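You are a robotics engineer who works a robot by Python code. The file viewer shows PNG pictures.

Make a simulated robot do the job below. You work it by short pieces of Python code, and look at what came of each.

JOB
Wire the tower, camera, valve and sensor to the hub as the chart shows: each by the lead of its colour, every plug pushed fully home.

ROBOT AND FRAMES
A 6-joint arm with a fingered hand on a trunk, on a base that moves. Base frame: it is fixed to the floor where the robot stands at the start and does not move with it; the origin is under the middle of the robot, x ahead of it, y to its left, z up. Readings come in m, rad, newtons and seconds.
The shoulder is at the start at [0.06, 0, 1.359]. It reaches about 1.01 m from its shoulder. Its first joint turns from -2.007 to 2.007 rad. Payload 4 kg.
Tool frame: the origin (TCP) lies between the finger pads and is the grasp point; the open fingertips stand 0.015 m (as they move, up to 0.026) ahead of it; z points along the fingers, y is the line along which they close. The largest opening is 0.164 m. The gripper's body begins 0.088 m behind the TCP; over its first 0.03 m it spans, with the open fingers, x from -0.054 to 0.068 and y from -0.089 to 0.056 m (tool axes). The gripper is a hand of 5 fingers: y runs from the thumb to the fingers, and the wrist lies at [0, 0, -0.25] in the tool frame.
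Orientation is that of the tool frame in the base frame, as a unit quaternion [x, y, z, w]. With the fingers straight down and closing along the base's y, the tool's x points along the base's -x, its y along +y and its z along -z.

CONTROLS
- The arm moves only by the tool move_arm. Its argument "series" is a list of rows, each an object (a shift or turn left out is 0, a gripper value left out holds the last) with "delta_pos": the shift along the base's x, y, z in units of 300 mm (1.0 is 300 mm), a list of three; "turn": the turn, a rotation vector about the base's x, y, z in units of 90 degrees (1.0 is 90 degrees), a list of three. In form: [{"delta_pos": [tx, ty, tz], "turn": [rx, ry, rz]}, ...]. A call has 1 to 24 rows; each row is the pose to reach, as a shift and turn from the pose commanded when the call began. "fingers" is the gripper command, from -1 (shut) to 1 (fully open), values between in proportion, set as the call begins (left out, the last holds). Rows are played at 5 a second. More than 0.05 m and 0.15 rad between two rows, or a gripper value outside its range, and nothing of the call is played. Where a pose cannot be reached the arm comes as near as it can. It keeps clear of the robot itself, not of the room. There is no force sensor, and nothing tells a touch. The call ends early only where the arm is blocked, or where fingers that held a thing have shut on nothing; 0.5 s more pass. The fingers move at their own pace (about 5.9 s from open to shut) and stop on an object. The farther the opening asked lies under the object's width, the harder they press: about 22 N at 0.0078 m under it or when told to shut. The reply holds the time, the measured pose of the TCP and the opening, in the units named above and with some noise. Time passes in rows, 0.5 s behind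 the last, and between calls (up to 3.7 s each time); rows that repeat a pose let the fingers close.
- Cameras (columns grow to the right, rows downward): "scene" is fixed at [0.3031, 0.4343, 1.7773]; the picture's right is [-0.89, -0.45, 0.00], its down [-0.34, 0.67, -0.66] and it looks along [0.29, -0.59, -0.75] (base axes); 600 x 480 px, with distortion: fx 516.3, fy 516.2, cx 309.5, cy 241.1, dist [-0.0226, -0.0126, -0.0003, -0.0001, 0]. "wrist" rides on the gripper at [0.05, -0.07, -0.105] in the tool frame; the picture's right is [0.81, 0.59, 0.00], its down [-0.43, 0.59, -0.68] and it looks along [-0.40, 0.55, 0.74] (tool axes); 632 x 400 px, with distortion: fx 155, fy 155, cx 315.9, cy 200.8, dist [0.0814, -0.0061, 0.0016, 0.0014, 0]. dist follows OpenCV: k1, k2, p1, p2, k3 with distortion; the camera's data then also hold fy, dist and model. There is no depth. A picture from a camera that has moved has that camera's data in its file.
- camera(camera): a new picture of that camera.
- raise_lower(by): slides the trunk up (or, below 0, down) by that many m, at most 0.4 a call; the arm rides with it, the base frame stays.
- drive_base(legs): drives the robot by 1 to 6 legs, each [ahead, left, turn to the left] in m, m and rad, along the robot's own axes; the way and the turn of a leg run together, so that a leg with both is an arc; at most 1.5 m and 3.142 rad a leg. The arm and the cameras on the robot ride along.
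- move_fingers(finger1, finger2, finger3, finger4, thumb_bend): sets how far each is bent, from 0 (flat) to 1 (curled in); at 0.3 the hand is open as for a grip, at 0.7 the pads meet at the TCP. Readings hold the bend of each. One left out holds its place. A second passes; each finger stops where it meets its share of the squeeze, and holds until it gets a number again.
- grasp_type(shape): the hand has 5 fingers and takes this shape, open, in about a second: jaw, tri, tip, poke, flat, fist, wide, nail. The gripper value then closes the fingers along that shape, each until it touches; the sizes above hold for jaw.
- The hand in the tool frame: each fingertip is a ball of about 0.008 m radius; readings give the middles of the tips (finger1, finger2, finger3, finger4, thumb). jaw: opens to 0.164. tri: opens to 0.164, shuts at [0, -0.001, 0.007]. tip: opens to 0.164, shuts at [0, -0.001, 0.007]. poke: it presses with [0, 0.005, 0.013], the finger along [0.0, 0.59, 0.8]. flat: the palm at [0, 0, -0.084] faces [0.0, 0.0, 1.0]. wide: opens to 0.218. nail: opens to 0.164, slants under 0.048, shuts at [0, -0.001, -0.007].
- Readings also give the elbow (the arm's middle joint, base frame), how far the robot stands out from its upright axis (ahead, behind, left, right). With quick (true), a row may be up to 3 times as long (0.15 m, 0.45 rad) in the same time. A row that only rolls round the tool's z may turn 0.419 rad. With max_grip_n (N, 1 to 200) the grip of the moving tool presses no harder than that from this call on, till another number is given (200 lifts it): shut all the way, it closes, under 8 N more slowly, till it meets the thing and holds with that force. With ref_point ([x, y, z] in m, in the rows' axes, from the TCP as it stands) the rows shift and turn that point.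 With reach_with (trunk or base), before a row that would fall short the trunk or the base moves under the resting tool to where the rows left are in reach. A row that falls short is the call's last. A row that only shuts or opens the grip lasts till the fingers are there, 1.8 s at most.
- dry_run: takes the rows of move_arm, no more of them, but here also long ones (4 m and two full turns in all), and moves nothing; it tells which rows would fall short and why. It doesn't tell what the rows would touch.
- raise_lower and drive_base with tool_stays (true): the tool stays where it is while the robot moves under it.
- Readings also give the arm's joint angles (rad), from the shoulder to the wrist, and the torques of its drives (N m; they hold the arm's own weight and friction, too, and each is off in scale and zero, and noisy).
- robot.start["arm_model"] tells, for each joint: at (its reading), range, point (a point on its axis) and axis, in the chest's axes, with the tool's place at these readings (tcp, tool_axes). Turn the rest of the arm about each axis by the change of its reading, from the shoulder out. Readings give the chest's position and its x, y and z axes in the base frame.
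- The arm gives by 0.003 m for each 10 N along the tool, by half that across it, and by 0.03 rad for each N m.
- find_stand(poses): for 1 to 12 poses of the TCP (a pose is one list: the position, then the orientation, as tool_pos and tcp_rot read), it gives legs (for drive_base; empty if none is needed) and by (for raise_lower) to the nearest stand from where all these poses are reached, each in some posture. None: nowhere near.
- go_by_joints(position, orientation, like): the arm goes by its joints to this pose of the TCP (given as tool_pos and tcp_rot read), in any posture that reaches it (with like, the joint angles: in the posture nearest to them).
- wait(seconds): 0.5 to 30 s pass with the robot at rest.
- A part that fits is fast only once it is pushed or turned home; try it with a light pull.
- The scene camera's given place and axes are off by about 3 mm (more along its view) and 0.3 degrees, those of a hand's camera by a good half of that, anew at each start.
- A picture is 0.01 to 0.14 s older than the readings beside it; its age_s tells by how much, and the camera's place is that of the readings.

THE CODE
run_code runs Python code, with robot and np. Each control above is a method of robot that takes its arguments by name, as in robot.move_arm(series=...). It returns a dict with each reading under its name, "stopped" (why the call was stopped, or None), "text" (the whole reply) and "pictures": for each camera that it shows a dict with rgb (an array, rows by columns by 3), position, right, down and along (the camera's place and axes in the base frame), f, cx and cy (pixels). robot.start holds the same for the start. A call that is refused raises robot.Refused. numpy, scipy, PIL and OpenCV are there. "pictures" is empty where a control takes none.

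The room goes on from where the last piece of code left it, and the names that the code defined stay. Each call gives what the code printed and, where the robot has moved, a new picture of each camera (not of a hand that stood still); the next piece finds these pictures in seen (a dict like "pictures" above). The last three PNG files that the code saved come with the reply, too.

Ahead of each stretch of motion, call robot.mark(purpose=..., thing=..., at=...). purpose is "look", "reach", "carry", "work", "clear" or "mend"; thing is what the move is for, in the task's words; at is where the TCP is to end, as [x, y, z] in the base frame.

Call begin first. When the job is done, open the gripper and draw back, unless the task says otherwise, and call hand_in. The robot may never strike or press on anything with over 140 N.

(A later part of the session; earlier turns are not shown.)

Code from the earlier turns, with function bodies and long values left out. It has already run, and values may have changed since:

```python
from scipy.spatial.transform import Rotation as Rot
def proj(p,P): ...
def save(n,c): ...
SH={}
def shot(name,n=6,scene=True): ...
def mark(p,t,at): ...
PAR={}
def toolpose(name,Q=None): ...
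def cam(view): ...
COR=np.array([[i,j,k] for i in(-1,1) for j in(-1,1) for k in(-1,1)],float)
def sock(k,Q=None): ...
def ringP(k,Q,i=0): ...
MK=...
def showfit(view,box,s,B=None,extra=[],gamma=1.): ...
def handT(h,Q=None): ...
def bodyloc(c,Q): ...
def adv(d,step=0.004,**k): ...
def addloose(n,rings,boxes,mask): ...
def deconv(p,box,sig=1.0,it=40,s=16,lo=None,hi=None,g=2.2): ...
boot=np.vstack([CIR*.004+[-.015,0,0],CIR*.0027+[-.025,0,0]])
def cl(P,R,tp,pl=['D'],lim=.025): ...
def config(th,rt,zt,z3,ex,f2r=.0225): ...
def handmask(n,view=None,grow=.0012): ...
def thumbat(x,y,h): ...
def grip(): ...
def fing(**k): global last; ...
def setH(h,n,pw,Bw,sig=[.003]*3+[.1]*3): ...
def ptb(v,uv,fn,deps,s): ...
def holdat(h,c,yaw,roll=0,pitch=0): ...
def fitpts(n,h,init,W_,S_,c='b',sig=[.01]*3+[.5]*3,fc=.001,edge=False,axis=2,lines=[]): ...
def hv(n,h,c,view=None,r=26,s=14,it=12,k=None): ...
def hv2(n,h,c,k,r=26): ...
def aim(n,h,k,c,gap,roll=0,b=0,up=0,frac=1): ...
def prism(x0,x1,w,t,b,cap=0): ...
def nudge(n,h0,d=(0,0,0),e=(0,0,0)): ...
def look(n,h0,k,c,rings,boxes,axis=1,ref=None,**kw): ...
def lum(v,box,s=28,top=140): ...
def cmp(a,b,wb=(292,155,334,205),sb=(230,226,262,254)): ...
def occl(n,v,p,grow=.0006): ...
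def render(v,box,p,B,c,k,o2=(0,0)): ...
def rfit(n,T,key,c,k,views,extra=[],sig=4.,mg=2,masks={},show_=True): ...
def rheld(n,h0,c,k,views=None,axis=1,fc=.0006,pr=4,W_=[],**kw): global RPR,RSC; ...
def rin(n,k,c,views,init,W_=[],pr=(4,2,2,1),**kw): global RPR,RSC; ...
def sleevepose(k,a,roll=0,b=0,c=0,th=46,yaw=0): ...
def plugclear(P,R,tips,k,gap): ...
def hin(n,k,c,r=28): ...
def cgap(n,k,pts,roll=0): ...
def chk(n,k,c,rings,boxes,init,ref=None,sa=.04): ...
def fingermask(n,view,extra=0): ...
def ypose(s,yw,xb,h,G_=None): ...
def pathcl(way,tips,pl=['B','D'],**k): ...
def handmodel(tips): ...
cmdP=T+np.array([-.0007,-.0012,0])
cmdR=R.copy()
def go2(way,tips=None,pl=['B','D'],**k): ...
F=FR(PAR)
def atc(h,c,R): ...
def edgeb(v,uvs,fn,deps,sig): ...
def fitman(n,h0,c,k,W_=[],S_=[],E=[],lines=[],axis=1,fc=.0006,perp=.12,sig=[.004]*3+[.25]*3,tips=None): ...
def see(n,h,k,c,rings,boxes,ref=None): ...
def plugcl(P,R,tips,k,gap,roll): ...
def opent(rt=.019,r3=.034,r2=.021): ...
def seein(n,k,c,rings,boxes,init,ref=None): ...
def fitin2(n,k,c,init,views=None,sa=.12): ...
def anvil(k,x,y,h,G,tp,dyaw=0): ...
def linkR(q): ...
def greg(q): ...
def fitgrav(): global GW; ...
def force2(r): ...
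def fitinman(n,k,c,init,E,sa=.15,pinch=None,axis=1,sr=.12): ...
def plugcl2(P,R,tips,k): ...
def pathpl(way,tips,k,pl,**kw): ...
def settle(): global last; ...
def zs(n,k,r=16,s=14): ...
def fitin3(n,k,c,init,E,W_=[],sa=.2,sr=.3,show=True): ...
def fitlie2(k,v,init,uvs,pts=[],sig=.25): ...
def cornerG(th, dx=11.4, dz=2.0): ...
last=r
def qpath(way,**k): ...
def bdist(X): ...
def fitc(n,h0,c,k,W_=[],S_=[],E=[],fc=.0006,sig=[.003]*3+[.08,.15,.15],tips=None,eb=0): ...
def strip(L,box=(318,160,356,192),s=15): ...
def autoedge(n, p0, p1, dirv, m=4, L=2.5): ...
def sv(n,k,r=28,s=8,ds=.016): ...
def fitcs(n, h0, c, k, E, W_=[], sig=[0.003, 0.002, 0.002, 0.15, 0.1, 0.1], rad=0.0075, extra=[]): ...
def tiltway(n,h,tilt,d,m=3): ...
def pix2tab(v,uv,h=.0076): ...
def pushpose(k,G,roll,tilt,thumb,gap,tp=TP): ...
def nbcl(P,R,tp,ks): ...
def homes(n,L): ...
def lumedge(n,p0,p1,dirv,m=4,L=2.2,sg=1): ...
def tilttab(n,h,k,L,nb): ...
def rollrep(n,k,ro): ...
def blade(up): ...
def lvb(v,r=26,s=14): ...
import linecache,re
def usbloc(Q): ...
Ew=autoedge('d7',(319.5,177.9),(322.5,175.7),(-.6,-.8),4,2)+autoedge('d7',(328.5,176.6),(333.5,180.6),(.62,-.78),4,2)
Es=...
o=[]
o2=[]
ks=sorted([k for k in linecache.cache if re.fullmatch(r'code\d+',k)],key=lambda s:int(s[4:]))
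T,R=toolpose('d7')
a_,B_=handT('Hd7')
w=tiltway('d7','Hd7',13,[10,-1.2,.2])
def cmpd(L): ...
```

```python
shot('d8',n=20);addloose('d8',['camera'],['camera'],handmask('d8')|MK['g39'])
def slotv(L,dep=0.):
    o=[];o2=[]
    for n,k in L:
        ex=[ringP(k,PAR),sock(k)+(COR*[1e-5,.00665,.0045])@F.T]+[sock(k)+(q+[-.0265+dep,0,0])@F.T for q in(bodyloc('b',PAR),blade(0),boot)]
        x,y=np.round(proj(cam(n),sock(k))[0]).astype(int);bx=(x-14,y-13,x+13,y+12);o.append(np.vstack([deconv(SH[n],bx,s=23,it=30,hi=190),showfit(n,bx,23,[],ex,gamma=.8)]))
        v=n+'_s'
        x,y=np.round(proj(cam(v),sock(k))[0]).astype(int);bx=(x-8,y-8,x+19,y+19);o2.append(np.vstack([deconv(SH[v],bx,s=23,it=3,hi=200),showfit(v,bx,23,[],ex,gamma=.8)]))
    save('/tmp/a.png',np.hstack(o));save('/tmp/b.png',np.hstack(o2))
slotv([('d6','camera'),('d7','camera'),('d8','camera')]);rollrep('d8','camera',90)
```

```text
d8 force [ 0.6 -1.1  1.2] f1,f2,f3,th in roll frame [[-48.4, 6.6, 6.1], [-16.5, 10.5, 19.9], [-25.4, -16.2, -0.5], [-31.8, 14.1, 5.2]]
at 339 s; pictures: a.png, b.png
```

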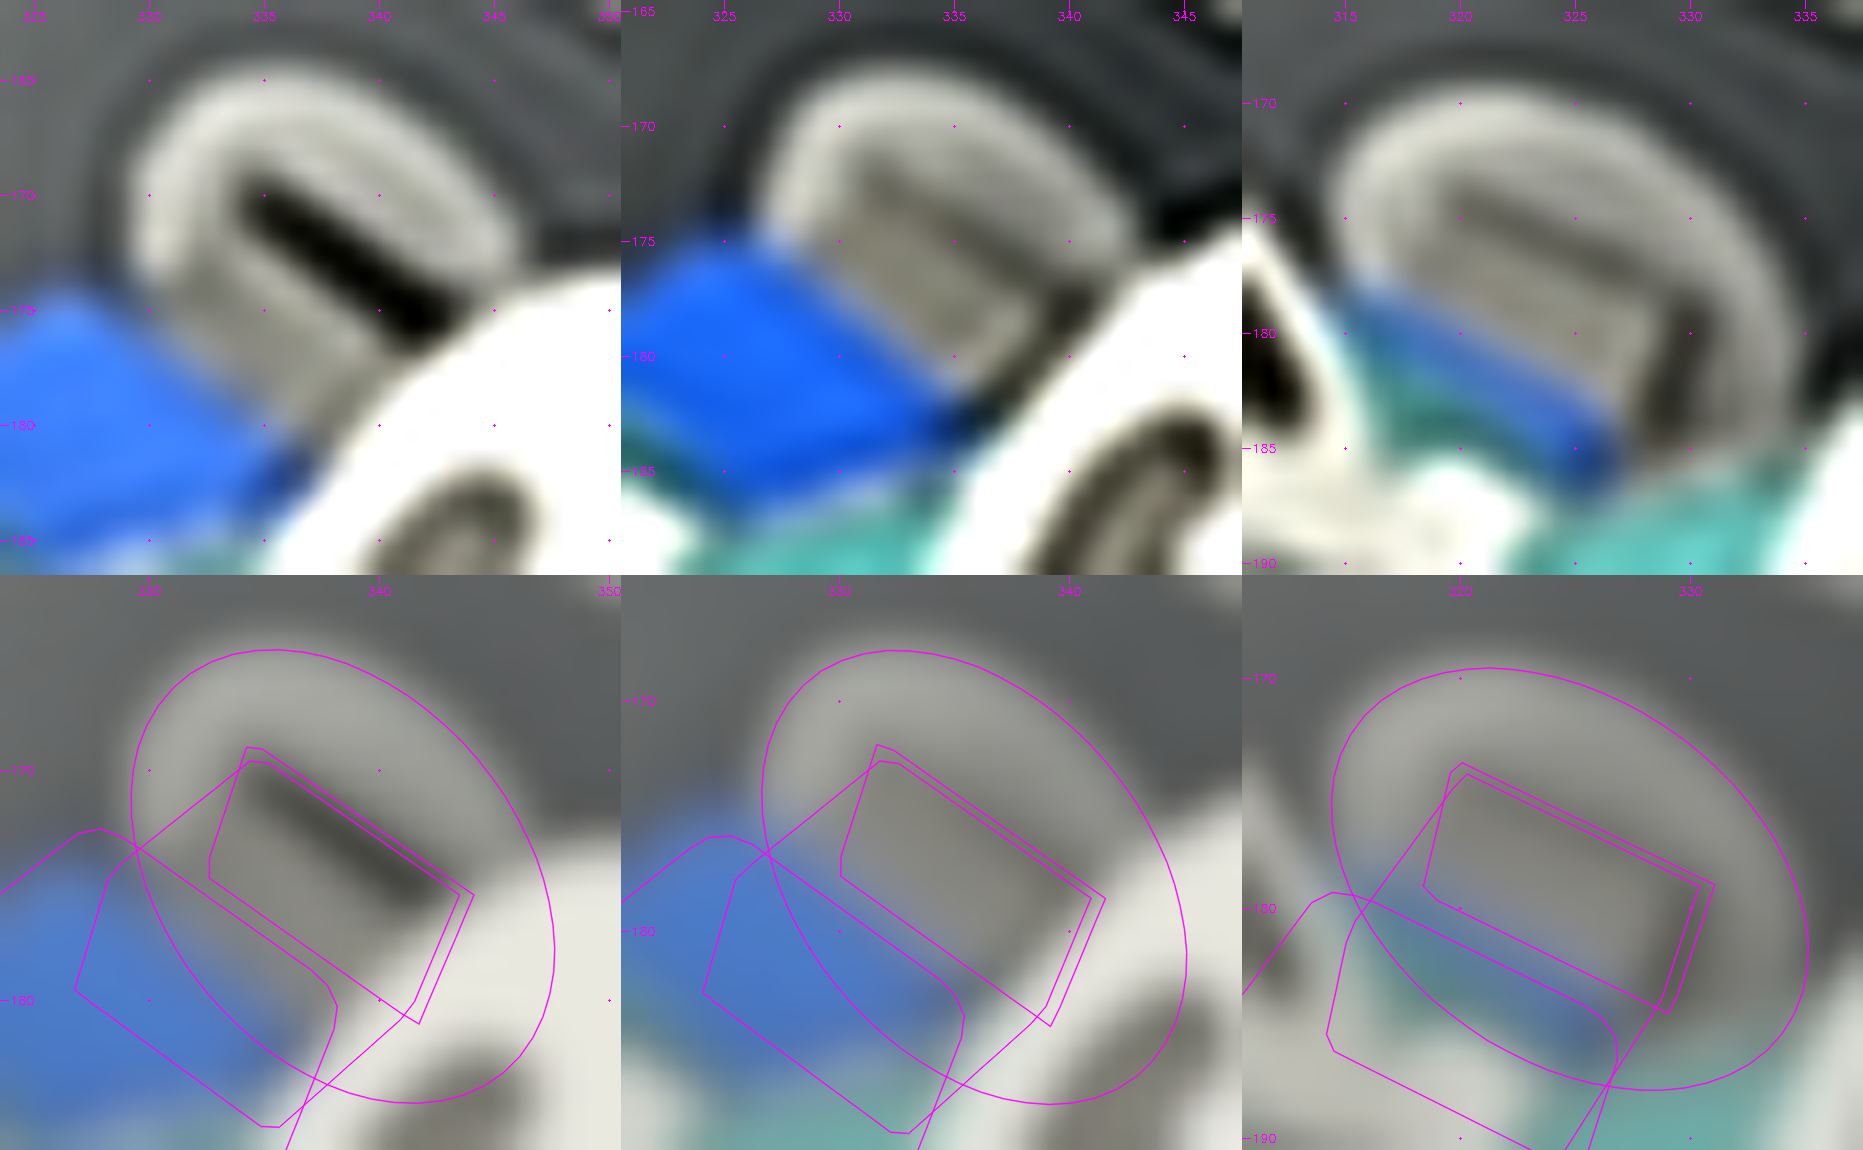

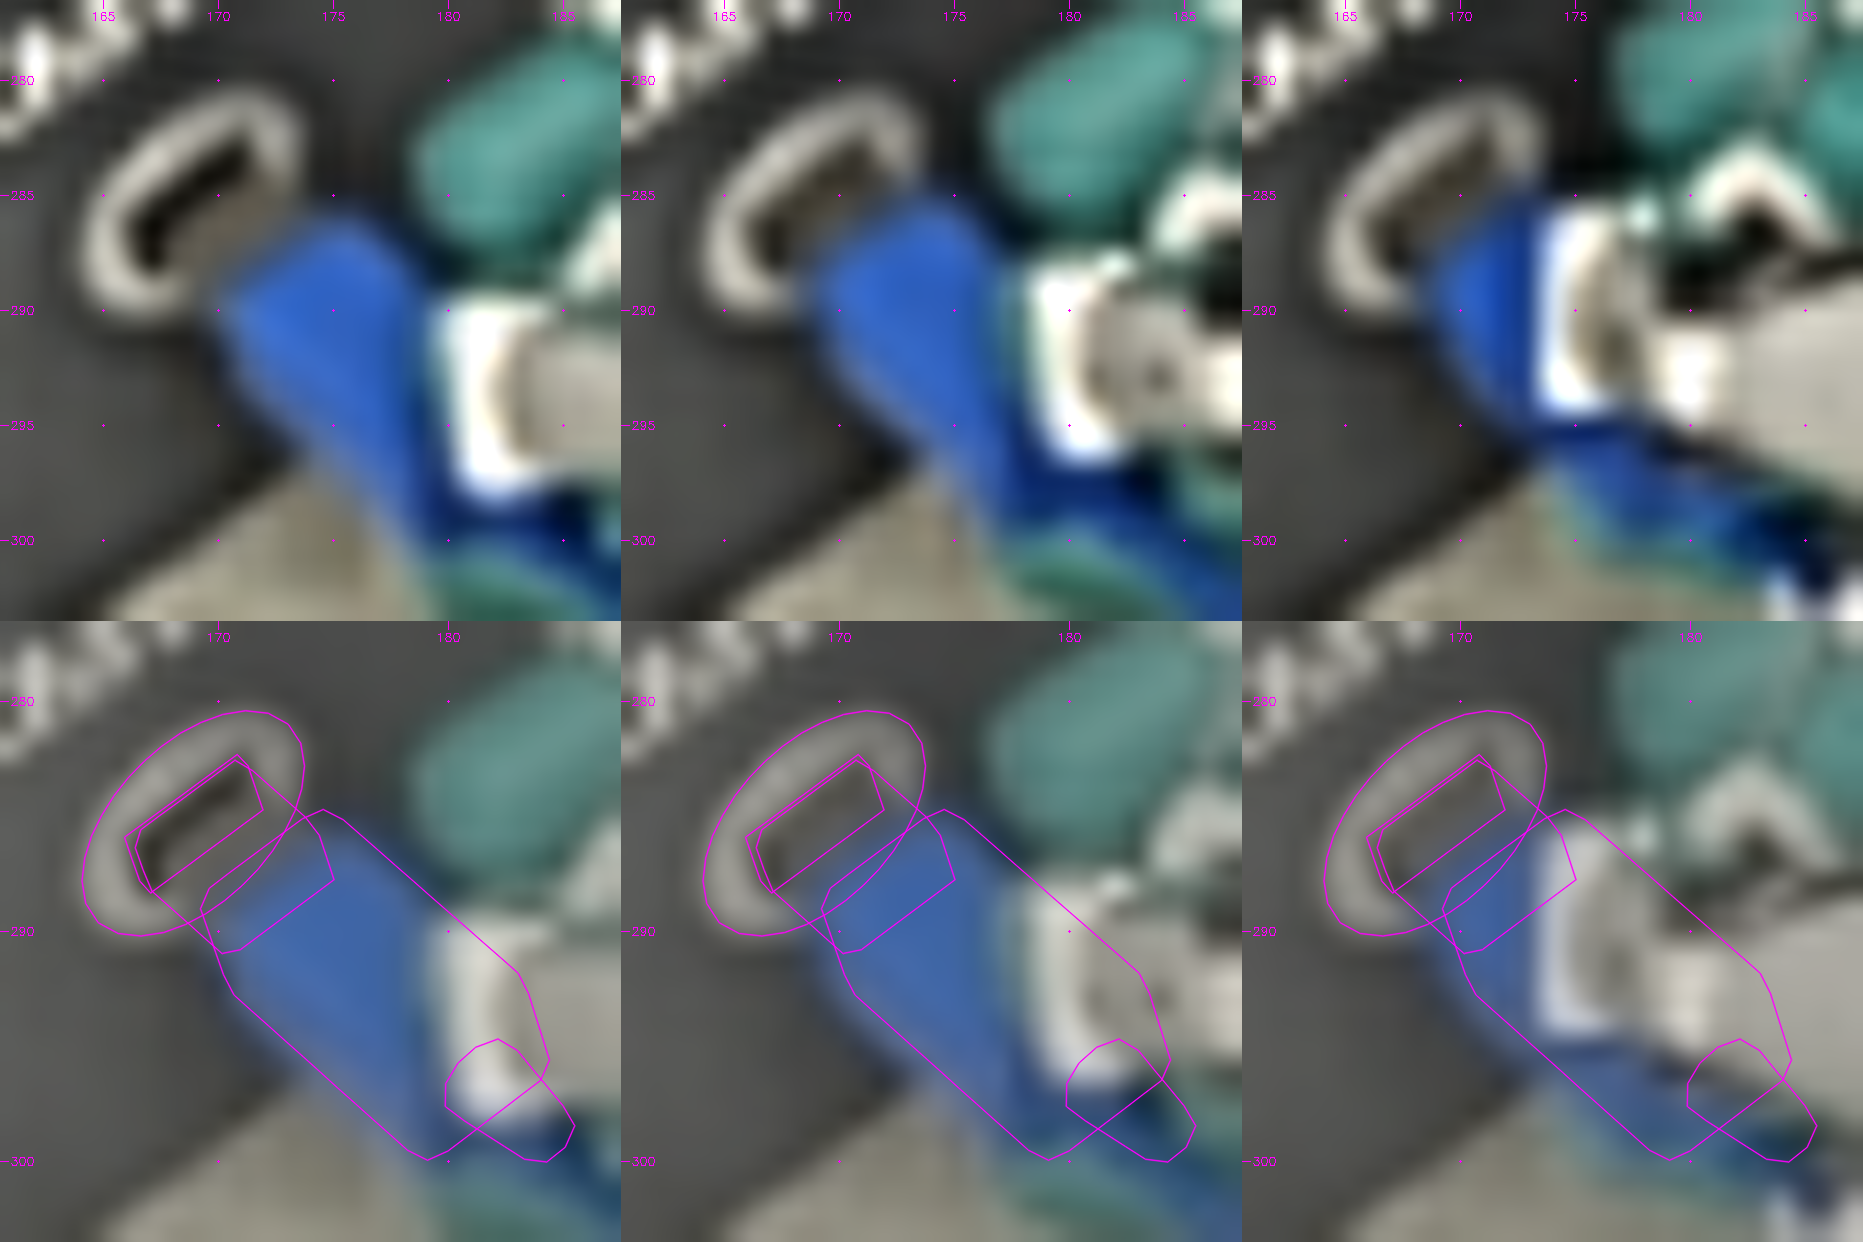

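```python
fing(finger2=.672)
go2([(cmdP+F@[.002,-.0007,.0004],cmdR),(cmdP+F@[.0075,-.0008,.0005],cmdR)],step=.0019);grip()
see('d9','Hd7','camera','b',['camera'],['camera'],'d8');rollrep('d9','camera',90)
slotv([('d8','camera'),('d9','camera')],.0015);print(np.array(last['fingertips'])[:2]*1e3)
```

```text
t 339.5 None bend [0.84, 0.67, 0.58, 1.0, 0.75] f3 [-20.   19.9  13.3] r28.2 th [ 0.2  2.2 -1.5] d30.7
5 rows min [ 0.15  0.01  0.    2.03  2.26  0.4  -0.04] max [ 0.16  0.03  0.    2.06  2.28  0.41 -0.02] maxstep 0.02 err 0.0
 rows 5 err mm uvz [-2.5 -0.3 -0.3] mrad [-2.4 11.4 -4.8]
bend [0.84, 0.66, 0.58, 1.0, 0.77] f3 [-21.4  19.6  12.2] r29.0 th [ 0.8  2.6 -2.8] d31.7
force [4.  1.  0.4]
tip - socket (in, left, up) mm [ 16.14 -10.6    0.33] yaw,pitch,roll [-15.7   0.3  90.8] T [ 0.5 -0.3  0.1  0.  -0.1  0.2]
d9 force [5.  0.5 1.4] f1,f2,f3,th in roll frame [[-44.5, 7.0, 6.3], [-12.4, 12.5, 15.5], [-20.3, -15.1, 0.7], [-26.3, 15.2, 7.8]]
[[-13.8   4.3 -16.4]
 [  9.6  12.2   6.8]]
at 341 s; pictures: scene, wrist, a.png, b.png
```

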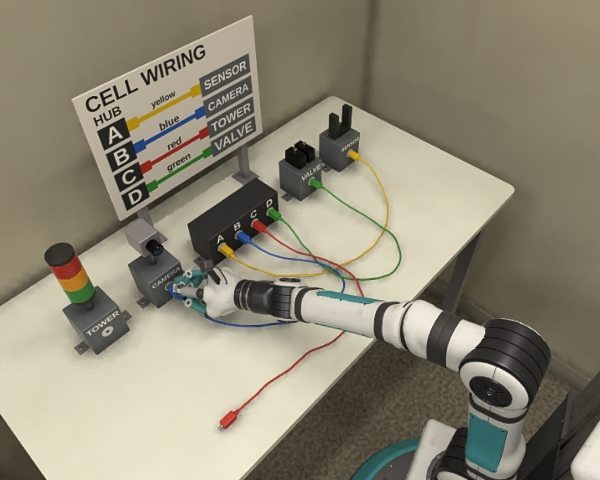

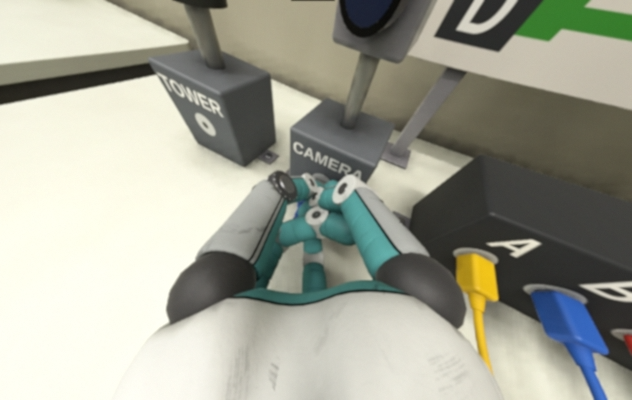

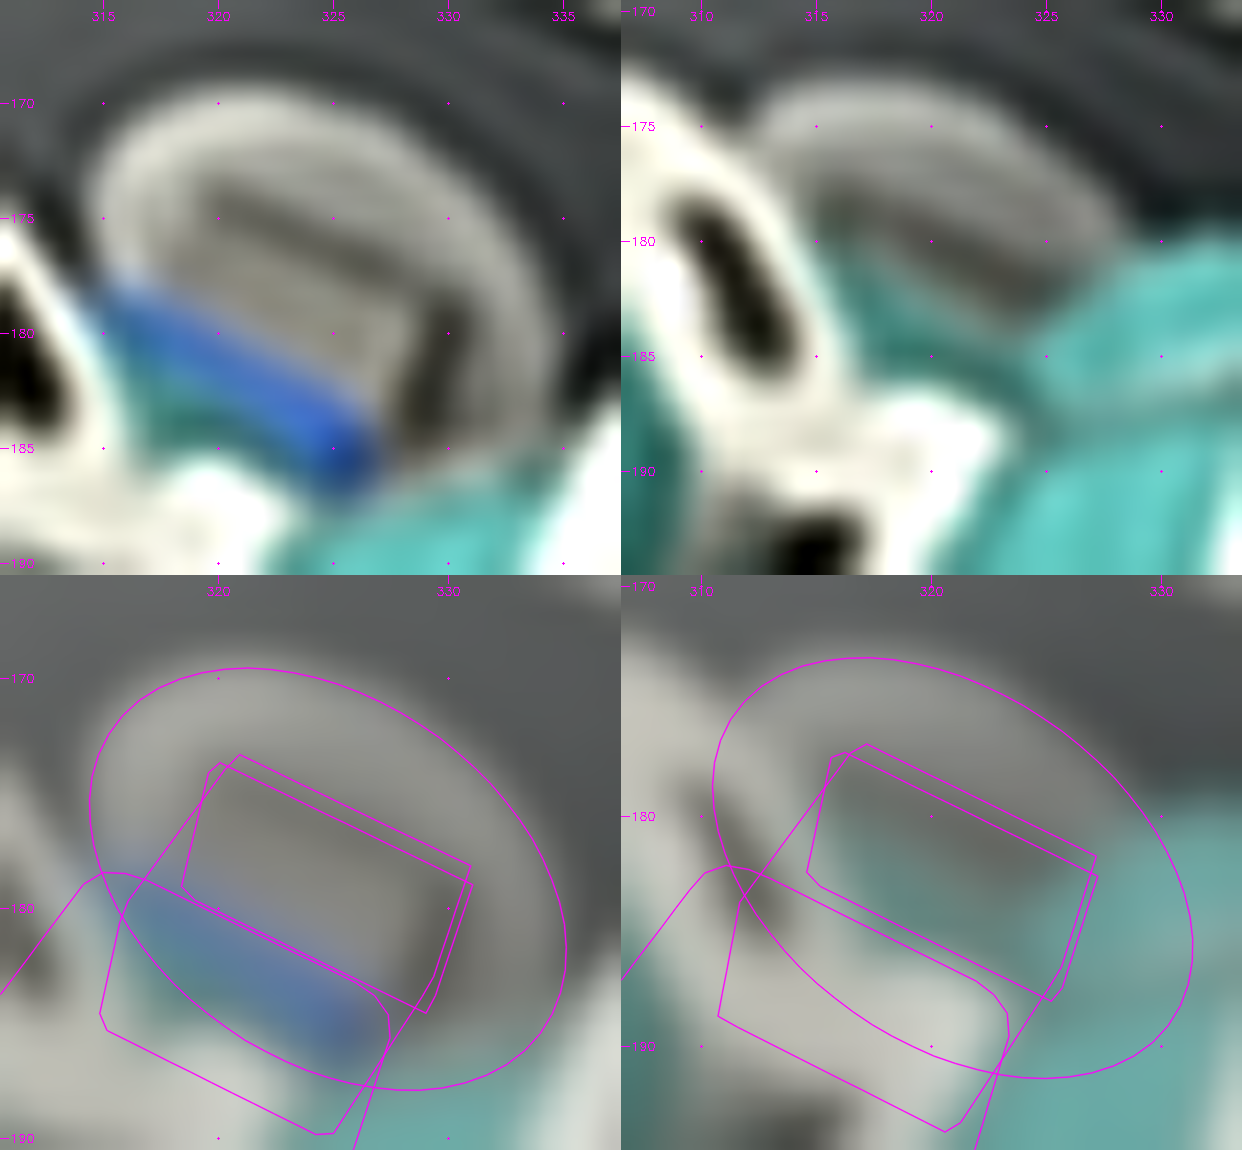

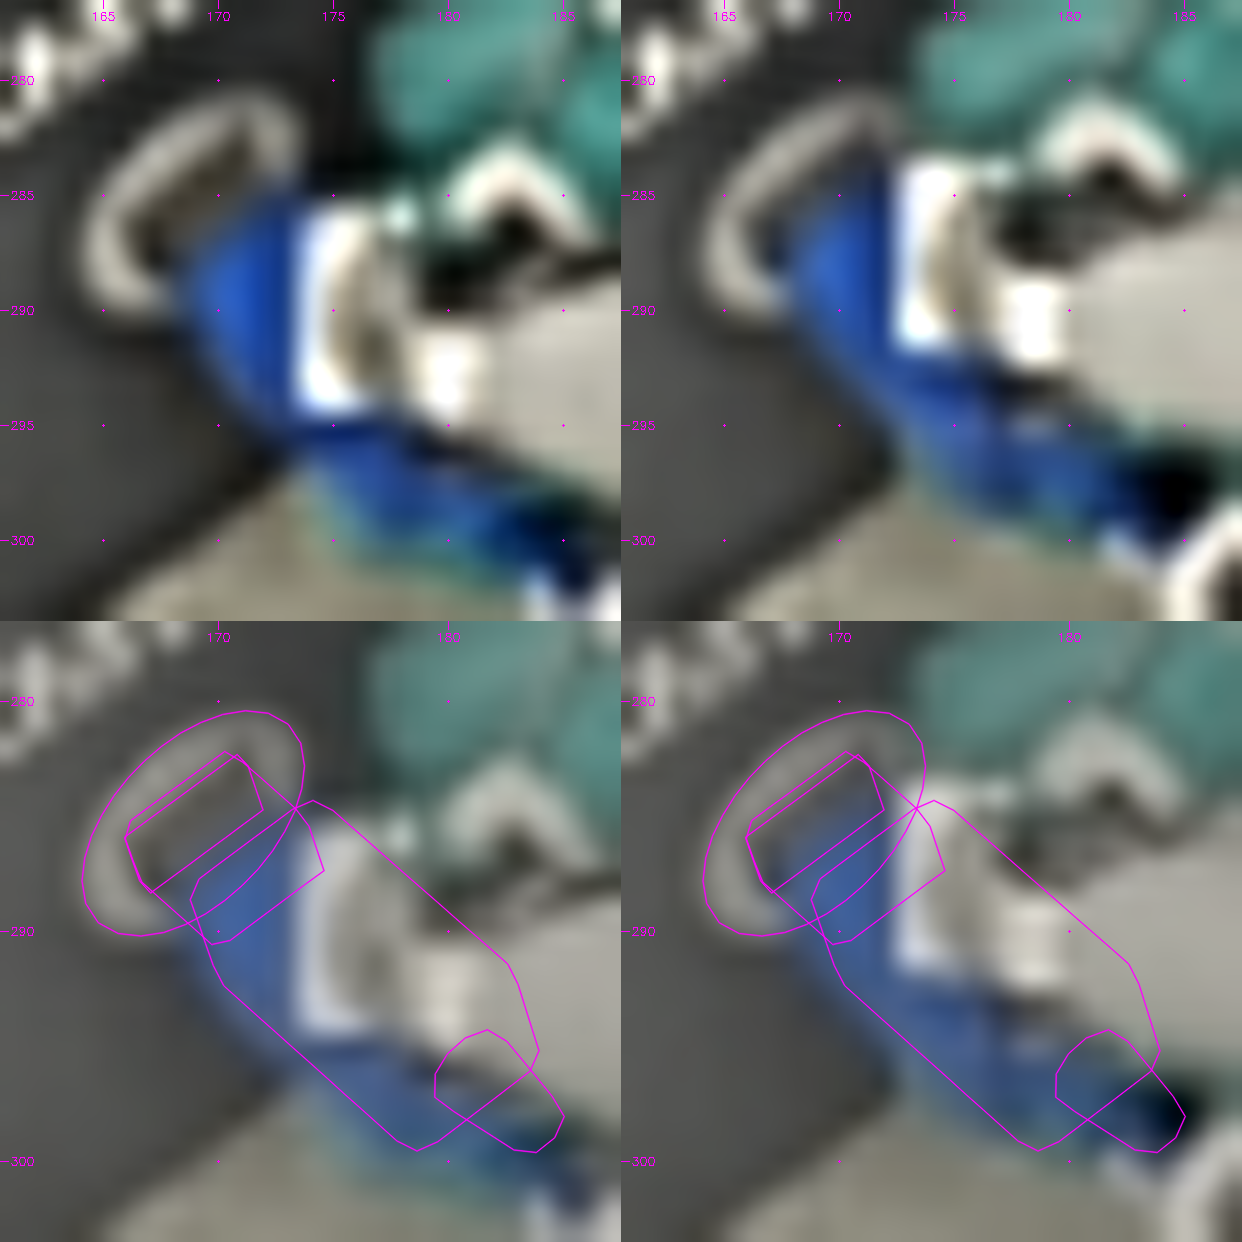

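```python
adv([.0098,-.0002,-.0004],step=.002,quiet=True);grip()
see('d10','Hd7','camera','b',['camera'],['camera'],'d8');rollrep('d10','camera',90)
slotv([('d9','camera'),('d10','camera')],.0105);print(np.array(last['fingertips'])[:2]*1e3,cl(*toolpose('d10'),np.array(last['fingertips']),[]))
```

```text
rows 5 err mm uvz [-6.8 -2.1  2.1] mrad [-2.4 11.4 -4.8]
bend [0.85, 0.67, 0.58, 1.0, 0.75] f3 [-21.4  19.6  12.2] r29.0 th [-0.2  1.9 -3. ] d31.5
force [13.1  3.4  0.6]
tip - socket (in, left, up) mm [ 22.24 -12.36   1.64] yaw,pitch,roll [-15.8   0.2  90.7] T [ 1.2 -0.1 -0.6 -0.1  0.1  0.3]
d10 force [15.1  3.1  1.3] f1,f2,f3,th in roll frame [[-40.0, 10.1, 8.6], [-8.7, 12.4, 15.9], [-14.2, -13.8, 2.4], [-21.0, 16.4, 8.5]]
[[-12.9   3.2 -18.4]
 [  6.8  11.9   5.6]] {'table': (10.3, 'f3'), 'camera': (1.0, 'f2'), 'cameratop': (7.9, 'f1')}
at 342 s; pictures: scene, wrist, a.png, b.png
```

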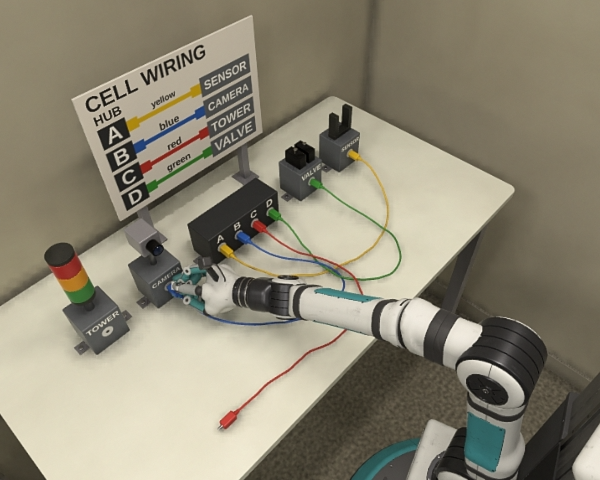

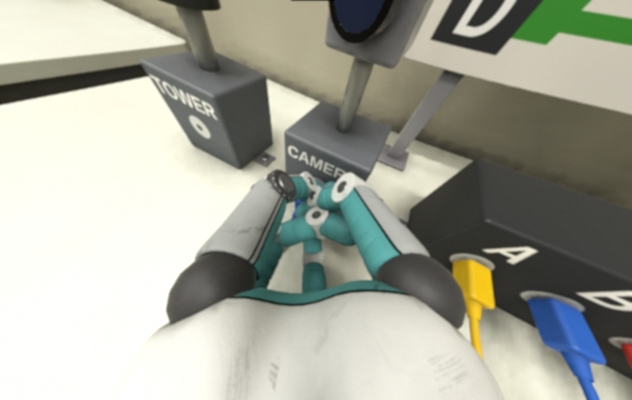

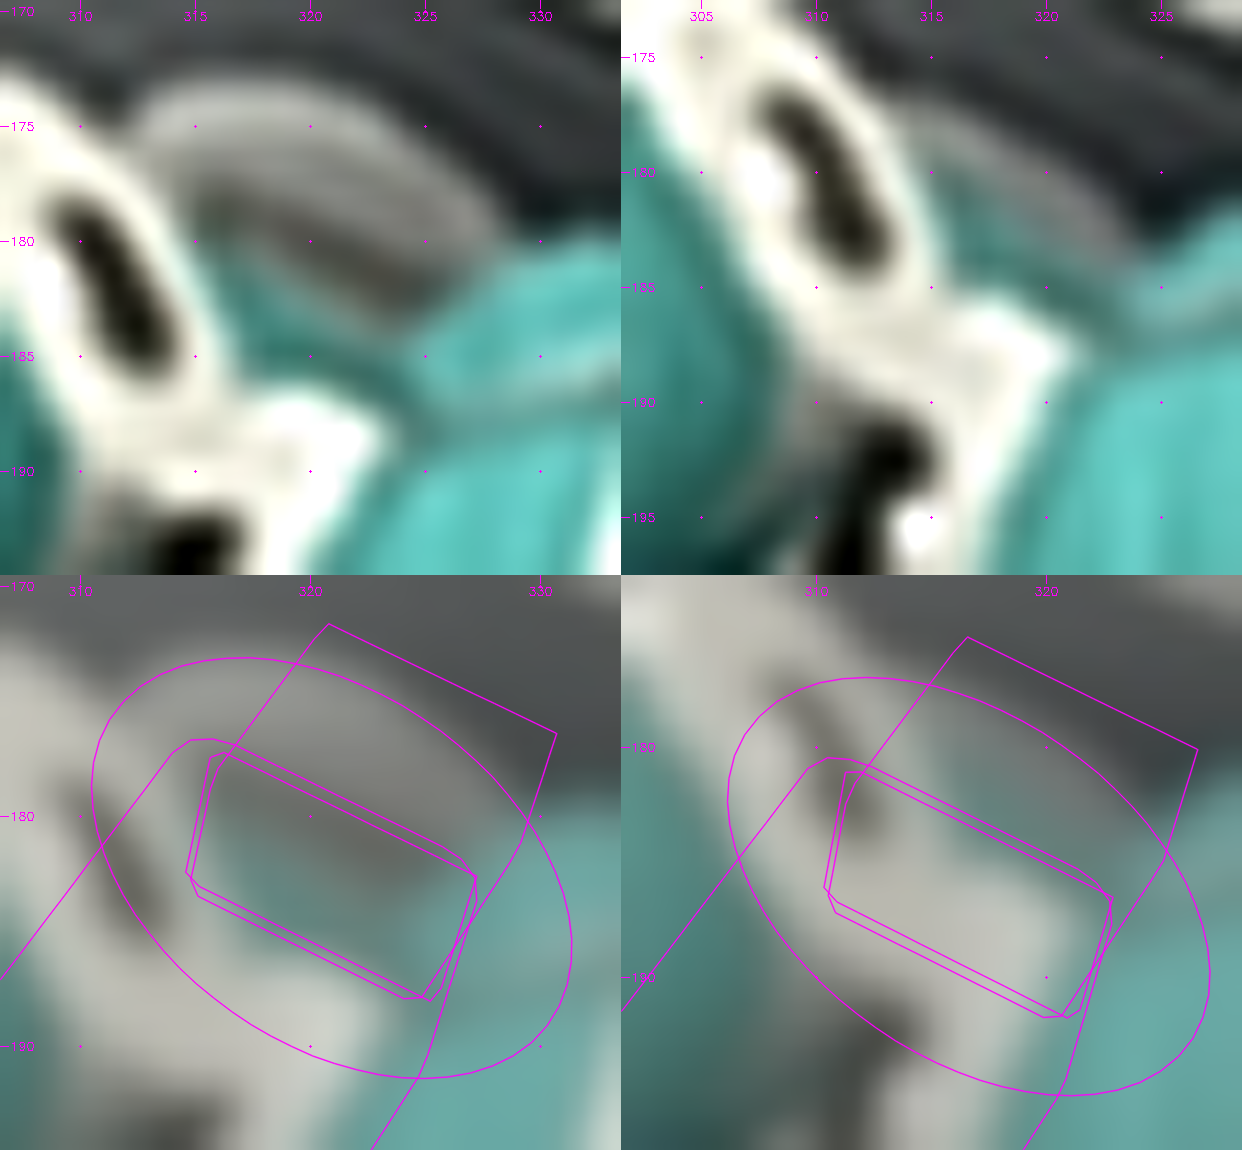

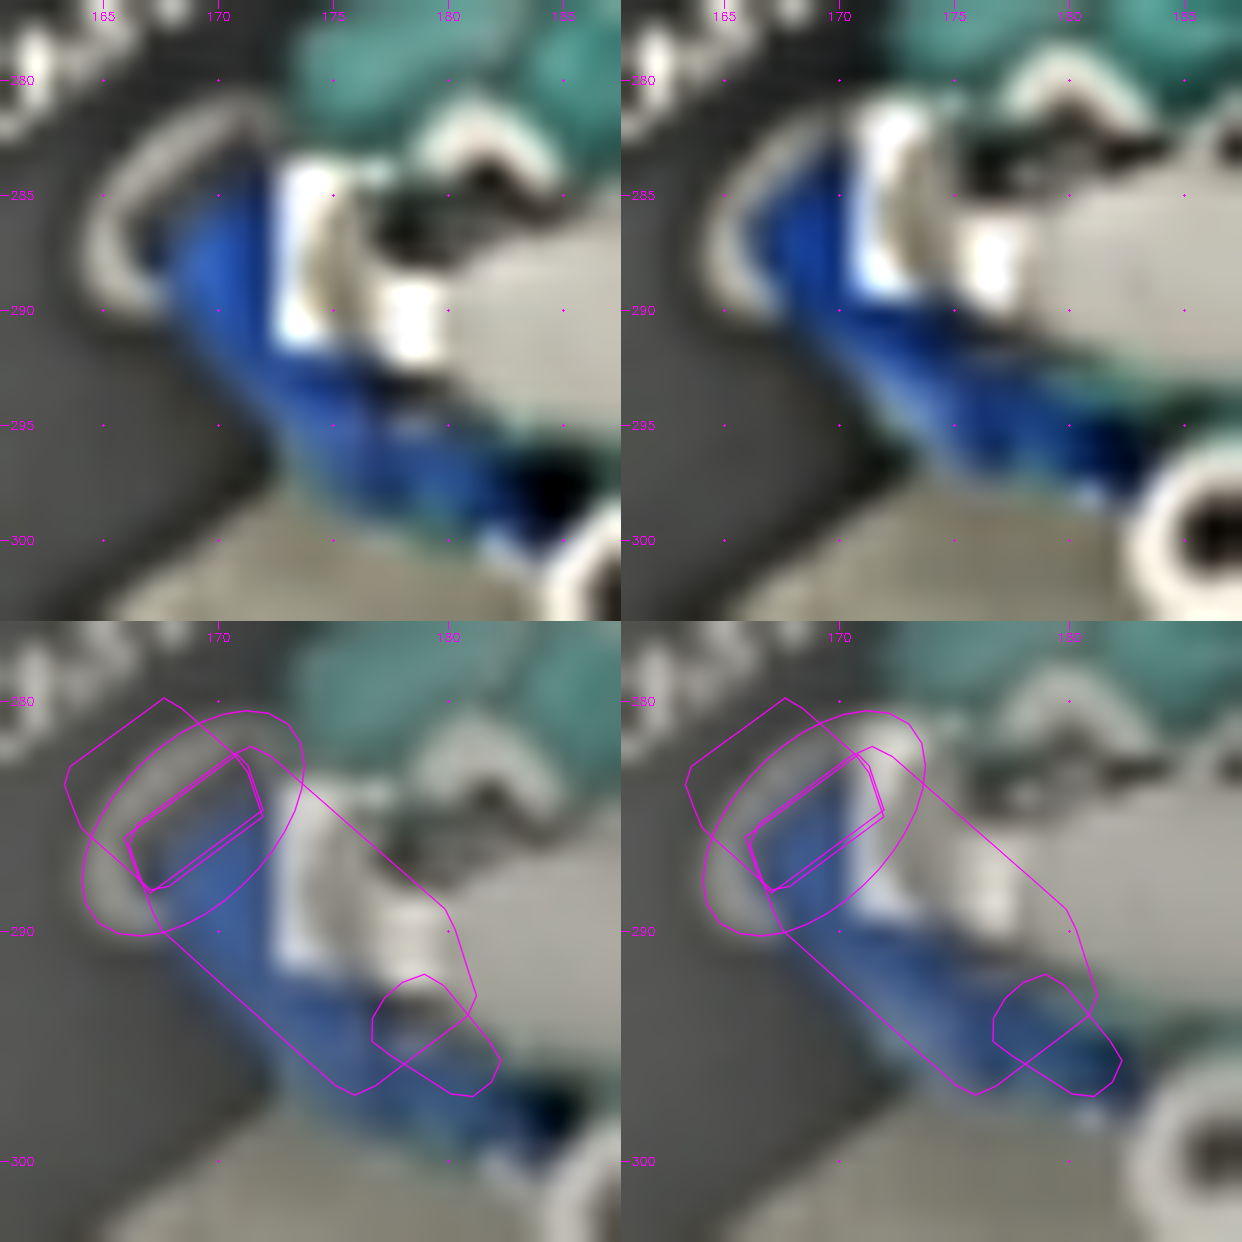

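```python
def steer(n,ro,yaw,tilt,d,m=2):
    tp=np.array(SH[n]['r']['fingertips']);T,R=toolpose(n);mid=(tp[2]+tp[4])/2;Bw=F@Rot.from_euler('x',ro,degrees=True).as_matrix();w=[]
    for f in np.linspace(0,1,m+1)[1:]:
        Q=Bw@Rot.from_euler('ZY',[yaw*f,-tilt*f],degrees=True).as_matrix()@Bw.T;w.append((cmdP+R@mid-Q@R@mid+F@np.array(d)*f/1e3,Q@cmdR))
    T2=T+w[-1][0]-cmdP-F[:,0]*d[0]/1e3;print('pred',((T2+tp[[0,1,2,4]]@(Q@R).T-sock(KK))@Bw*1e3).round(1).tolist(),cl(T2,Q@R,tp,[]));return w
KK='camera';w=steer('d10',90,3,2,[4.2,1.0,-1.3])
go2(w,step=.002,rstep=.02);grip()
see('d11','Hd7','camera','b',['camera'],['camera'],'d8');rollrep('d11','camera',90)
slotv([('d10','camera'),('d11','camera')],.0105);print(np.array(last['fingertips'])[:2]*1e3,cl(*toolpose('d11'),np.array(last['fingertips']),[]))
```

```text
pred [[-40.5, 7.6, 6.8], [-9.6, 11.5, 15.2], [-13.3, -14.9, 1.6], [-21.9, 14.9, 7.4]] {'table': (6.8, 'f3'), 'camera': (2.0, 'f2'), 'cameratop': (11.0, 'f1')}
4 rows min [ 0.14  0.04  0.    2.    2.22  0.39 -0.25] max [0.16 0.07 0.   2.02 2.49 0.44 0.02] maxstep 0.08 err 0.0
 rows 4 err mm uvz [-7.9 -2.2  1.7] mrad [ 0.2  9.8 -1.8]
bend [0.85, 0.68, 0.57, 1.0, 0.77] f3 [-21.4  19.6  12.2] r29.0 th [-0.7  3.3 -2.9] d30.4
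force [16.2  3.6 -0.4]
tip - socket (in, left, up) mm [ 23.77 -12.81   2.79] yaw,pitch,roll [-17.6  -2.7  91.8] T [-0.1  0.2  0.1  0.   0.2  0.3]
d11 force [19.4  2.7  0.1] f1,f2,f3,th in roll frame [[-38.1, 7.4, 6.9], [-7.8, 11.8, 15.4], [-11.4, -14.6, 1.7], [-19.9, 13.8, 8.3]]
[[-13.1   3.5 -17.7]
 [  6.8  11.9   5.6]] {'table': (6.8, 'f3'), 'camera': (0.2, 'f2'), 'cameratop': (9.4, 'f1')}
at 343 s; pictures: scene, wrist, a.png, b.png
```

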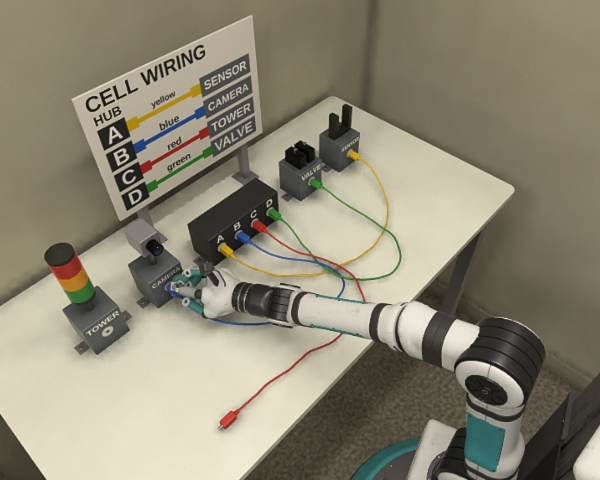

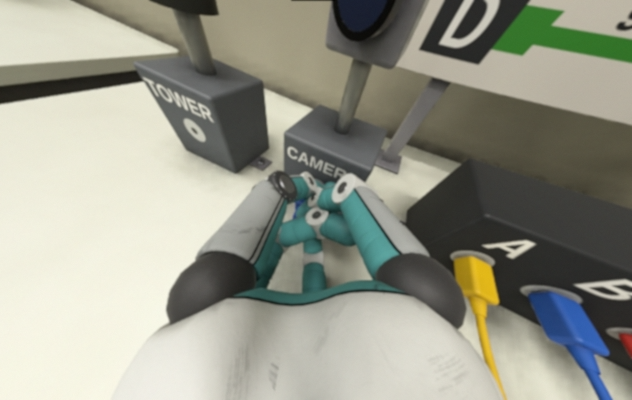

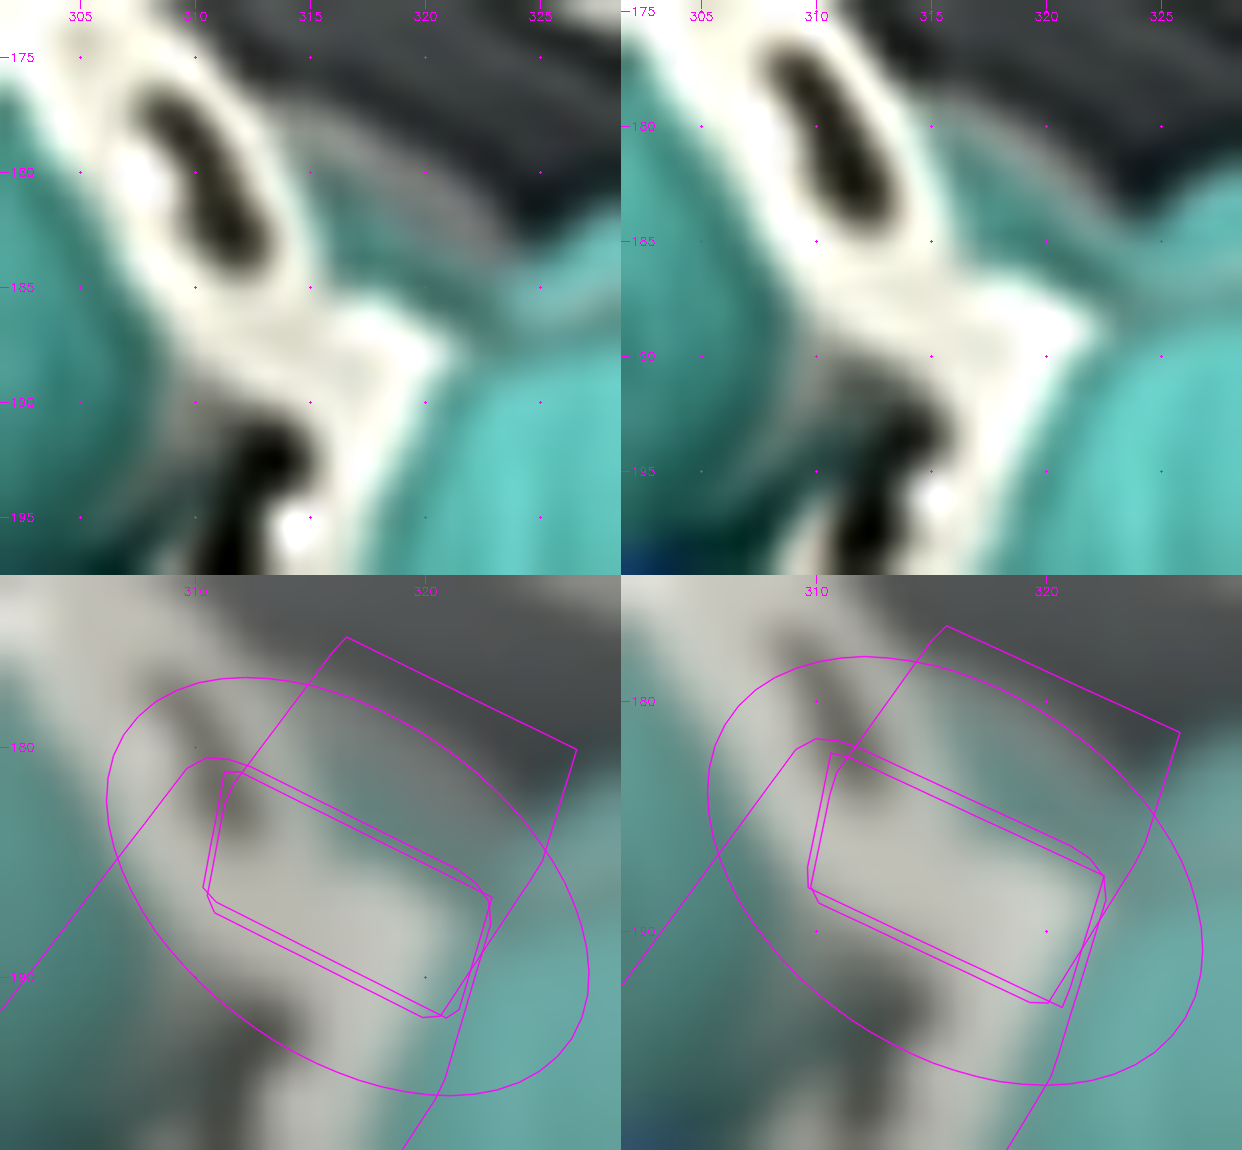

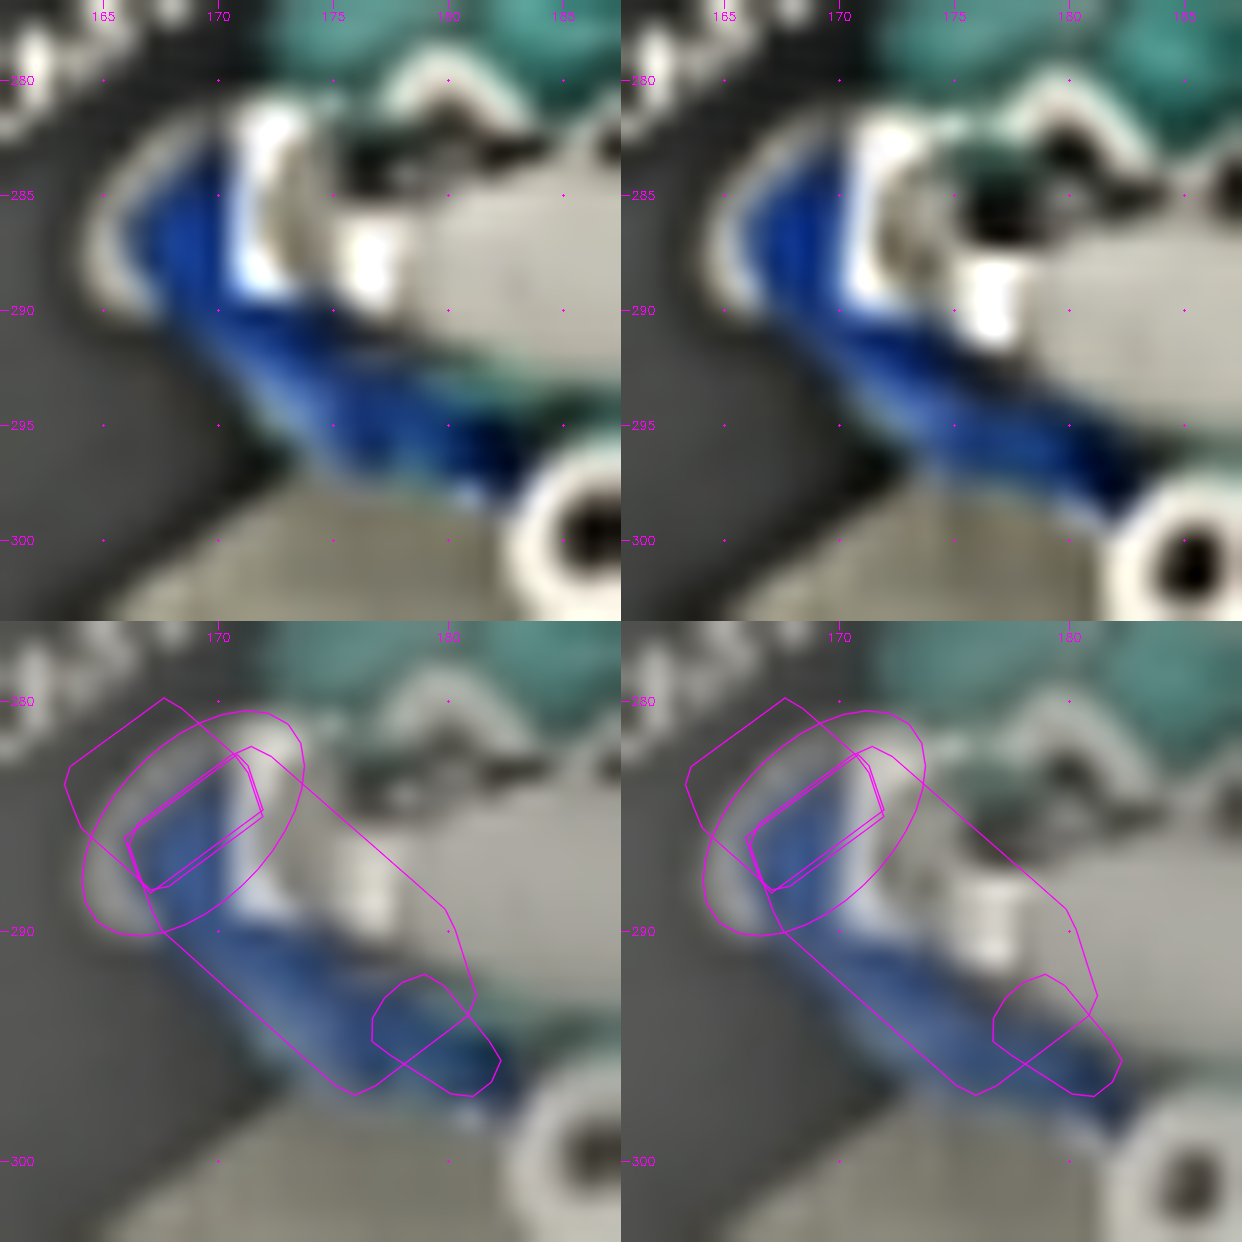

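```python
mark('work','light pull on the blue plug in the camera socket',cmdP+F@[-.017,0,0])
go2([(cmdP+F@[-.010,-.0018,.0022],cmdR),(cmdP+F@[-.0175,-.0026,.003],cmdR)],step=.004);grip()
see('d12','Hd7','camera','b',['camera'],['camera'],'d8');rollrep('d12','camera',90)
slotv([('d11','camera'),('d12','camera')],.0105);print(np.array(last['fingertips'])[:2]*1e3,cl(*toolpose('d12'),np.array(last['fingertips']),[]))
```

```text
5 rows min [ 0.14  0.02  0.    2.03  2.48  0.42 -0.24] max [ 0.14  0.07  0.    2.07  2.49  0.44 -0.23] maxstep 0.02 err 0.0
 rows 5 err mm uvz [ 2.3 -0.1  0.1] mrad [ 1.8  6.7 -1.6]
bend [0.84, 0.66, 0.57, 1.0, 0.78] f3 [-20.1  21.7  14.6] r29.6 th [-0.5  3.  -3. ] d32.3
force [-8.4  0.3  1.5]
tip - socket (in, left, up) mm [ 16.57 -13.69   4.37] yaw,pitch,roll [-17.6  -2.8  92. ] T [-0.2 -0.4  0.2  0.2  0.2  0.2]
d12 force [-6.6 -1.1  2.5] f1,f2,f3,th in roll frame [[-43.5, 7.7, 8.3], [-12.5, 13.6, 17.4], [-15.5, -14.0, 3.9], [-27.2, 15.7, 9.2]]
[[-13.    4.9 -16.1]
 [  8.6  12.9   7.4]] {'table': (12.1, 'f3'), 'camera': (5.1, 'f2'), 'cameratop': (15.8, 'f1')}
at 345 s; pictures: scene, wrist, a.png, b.png
```

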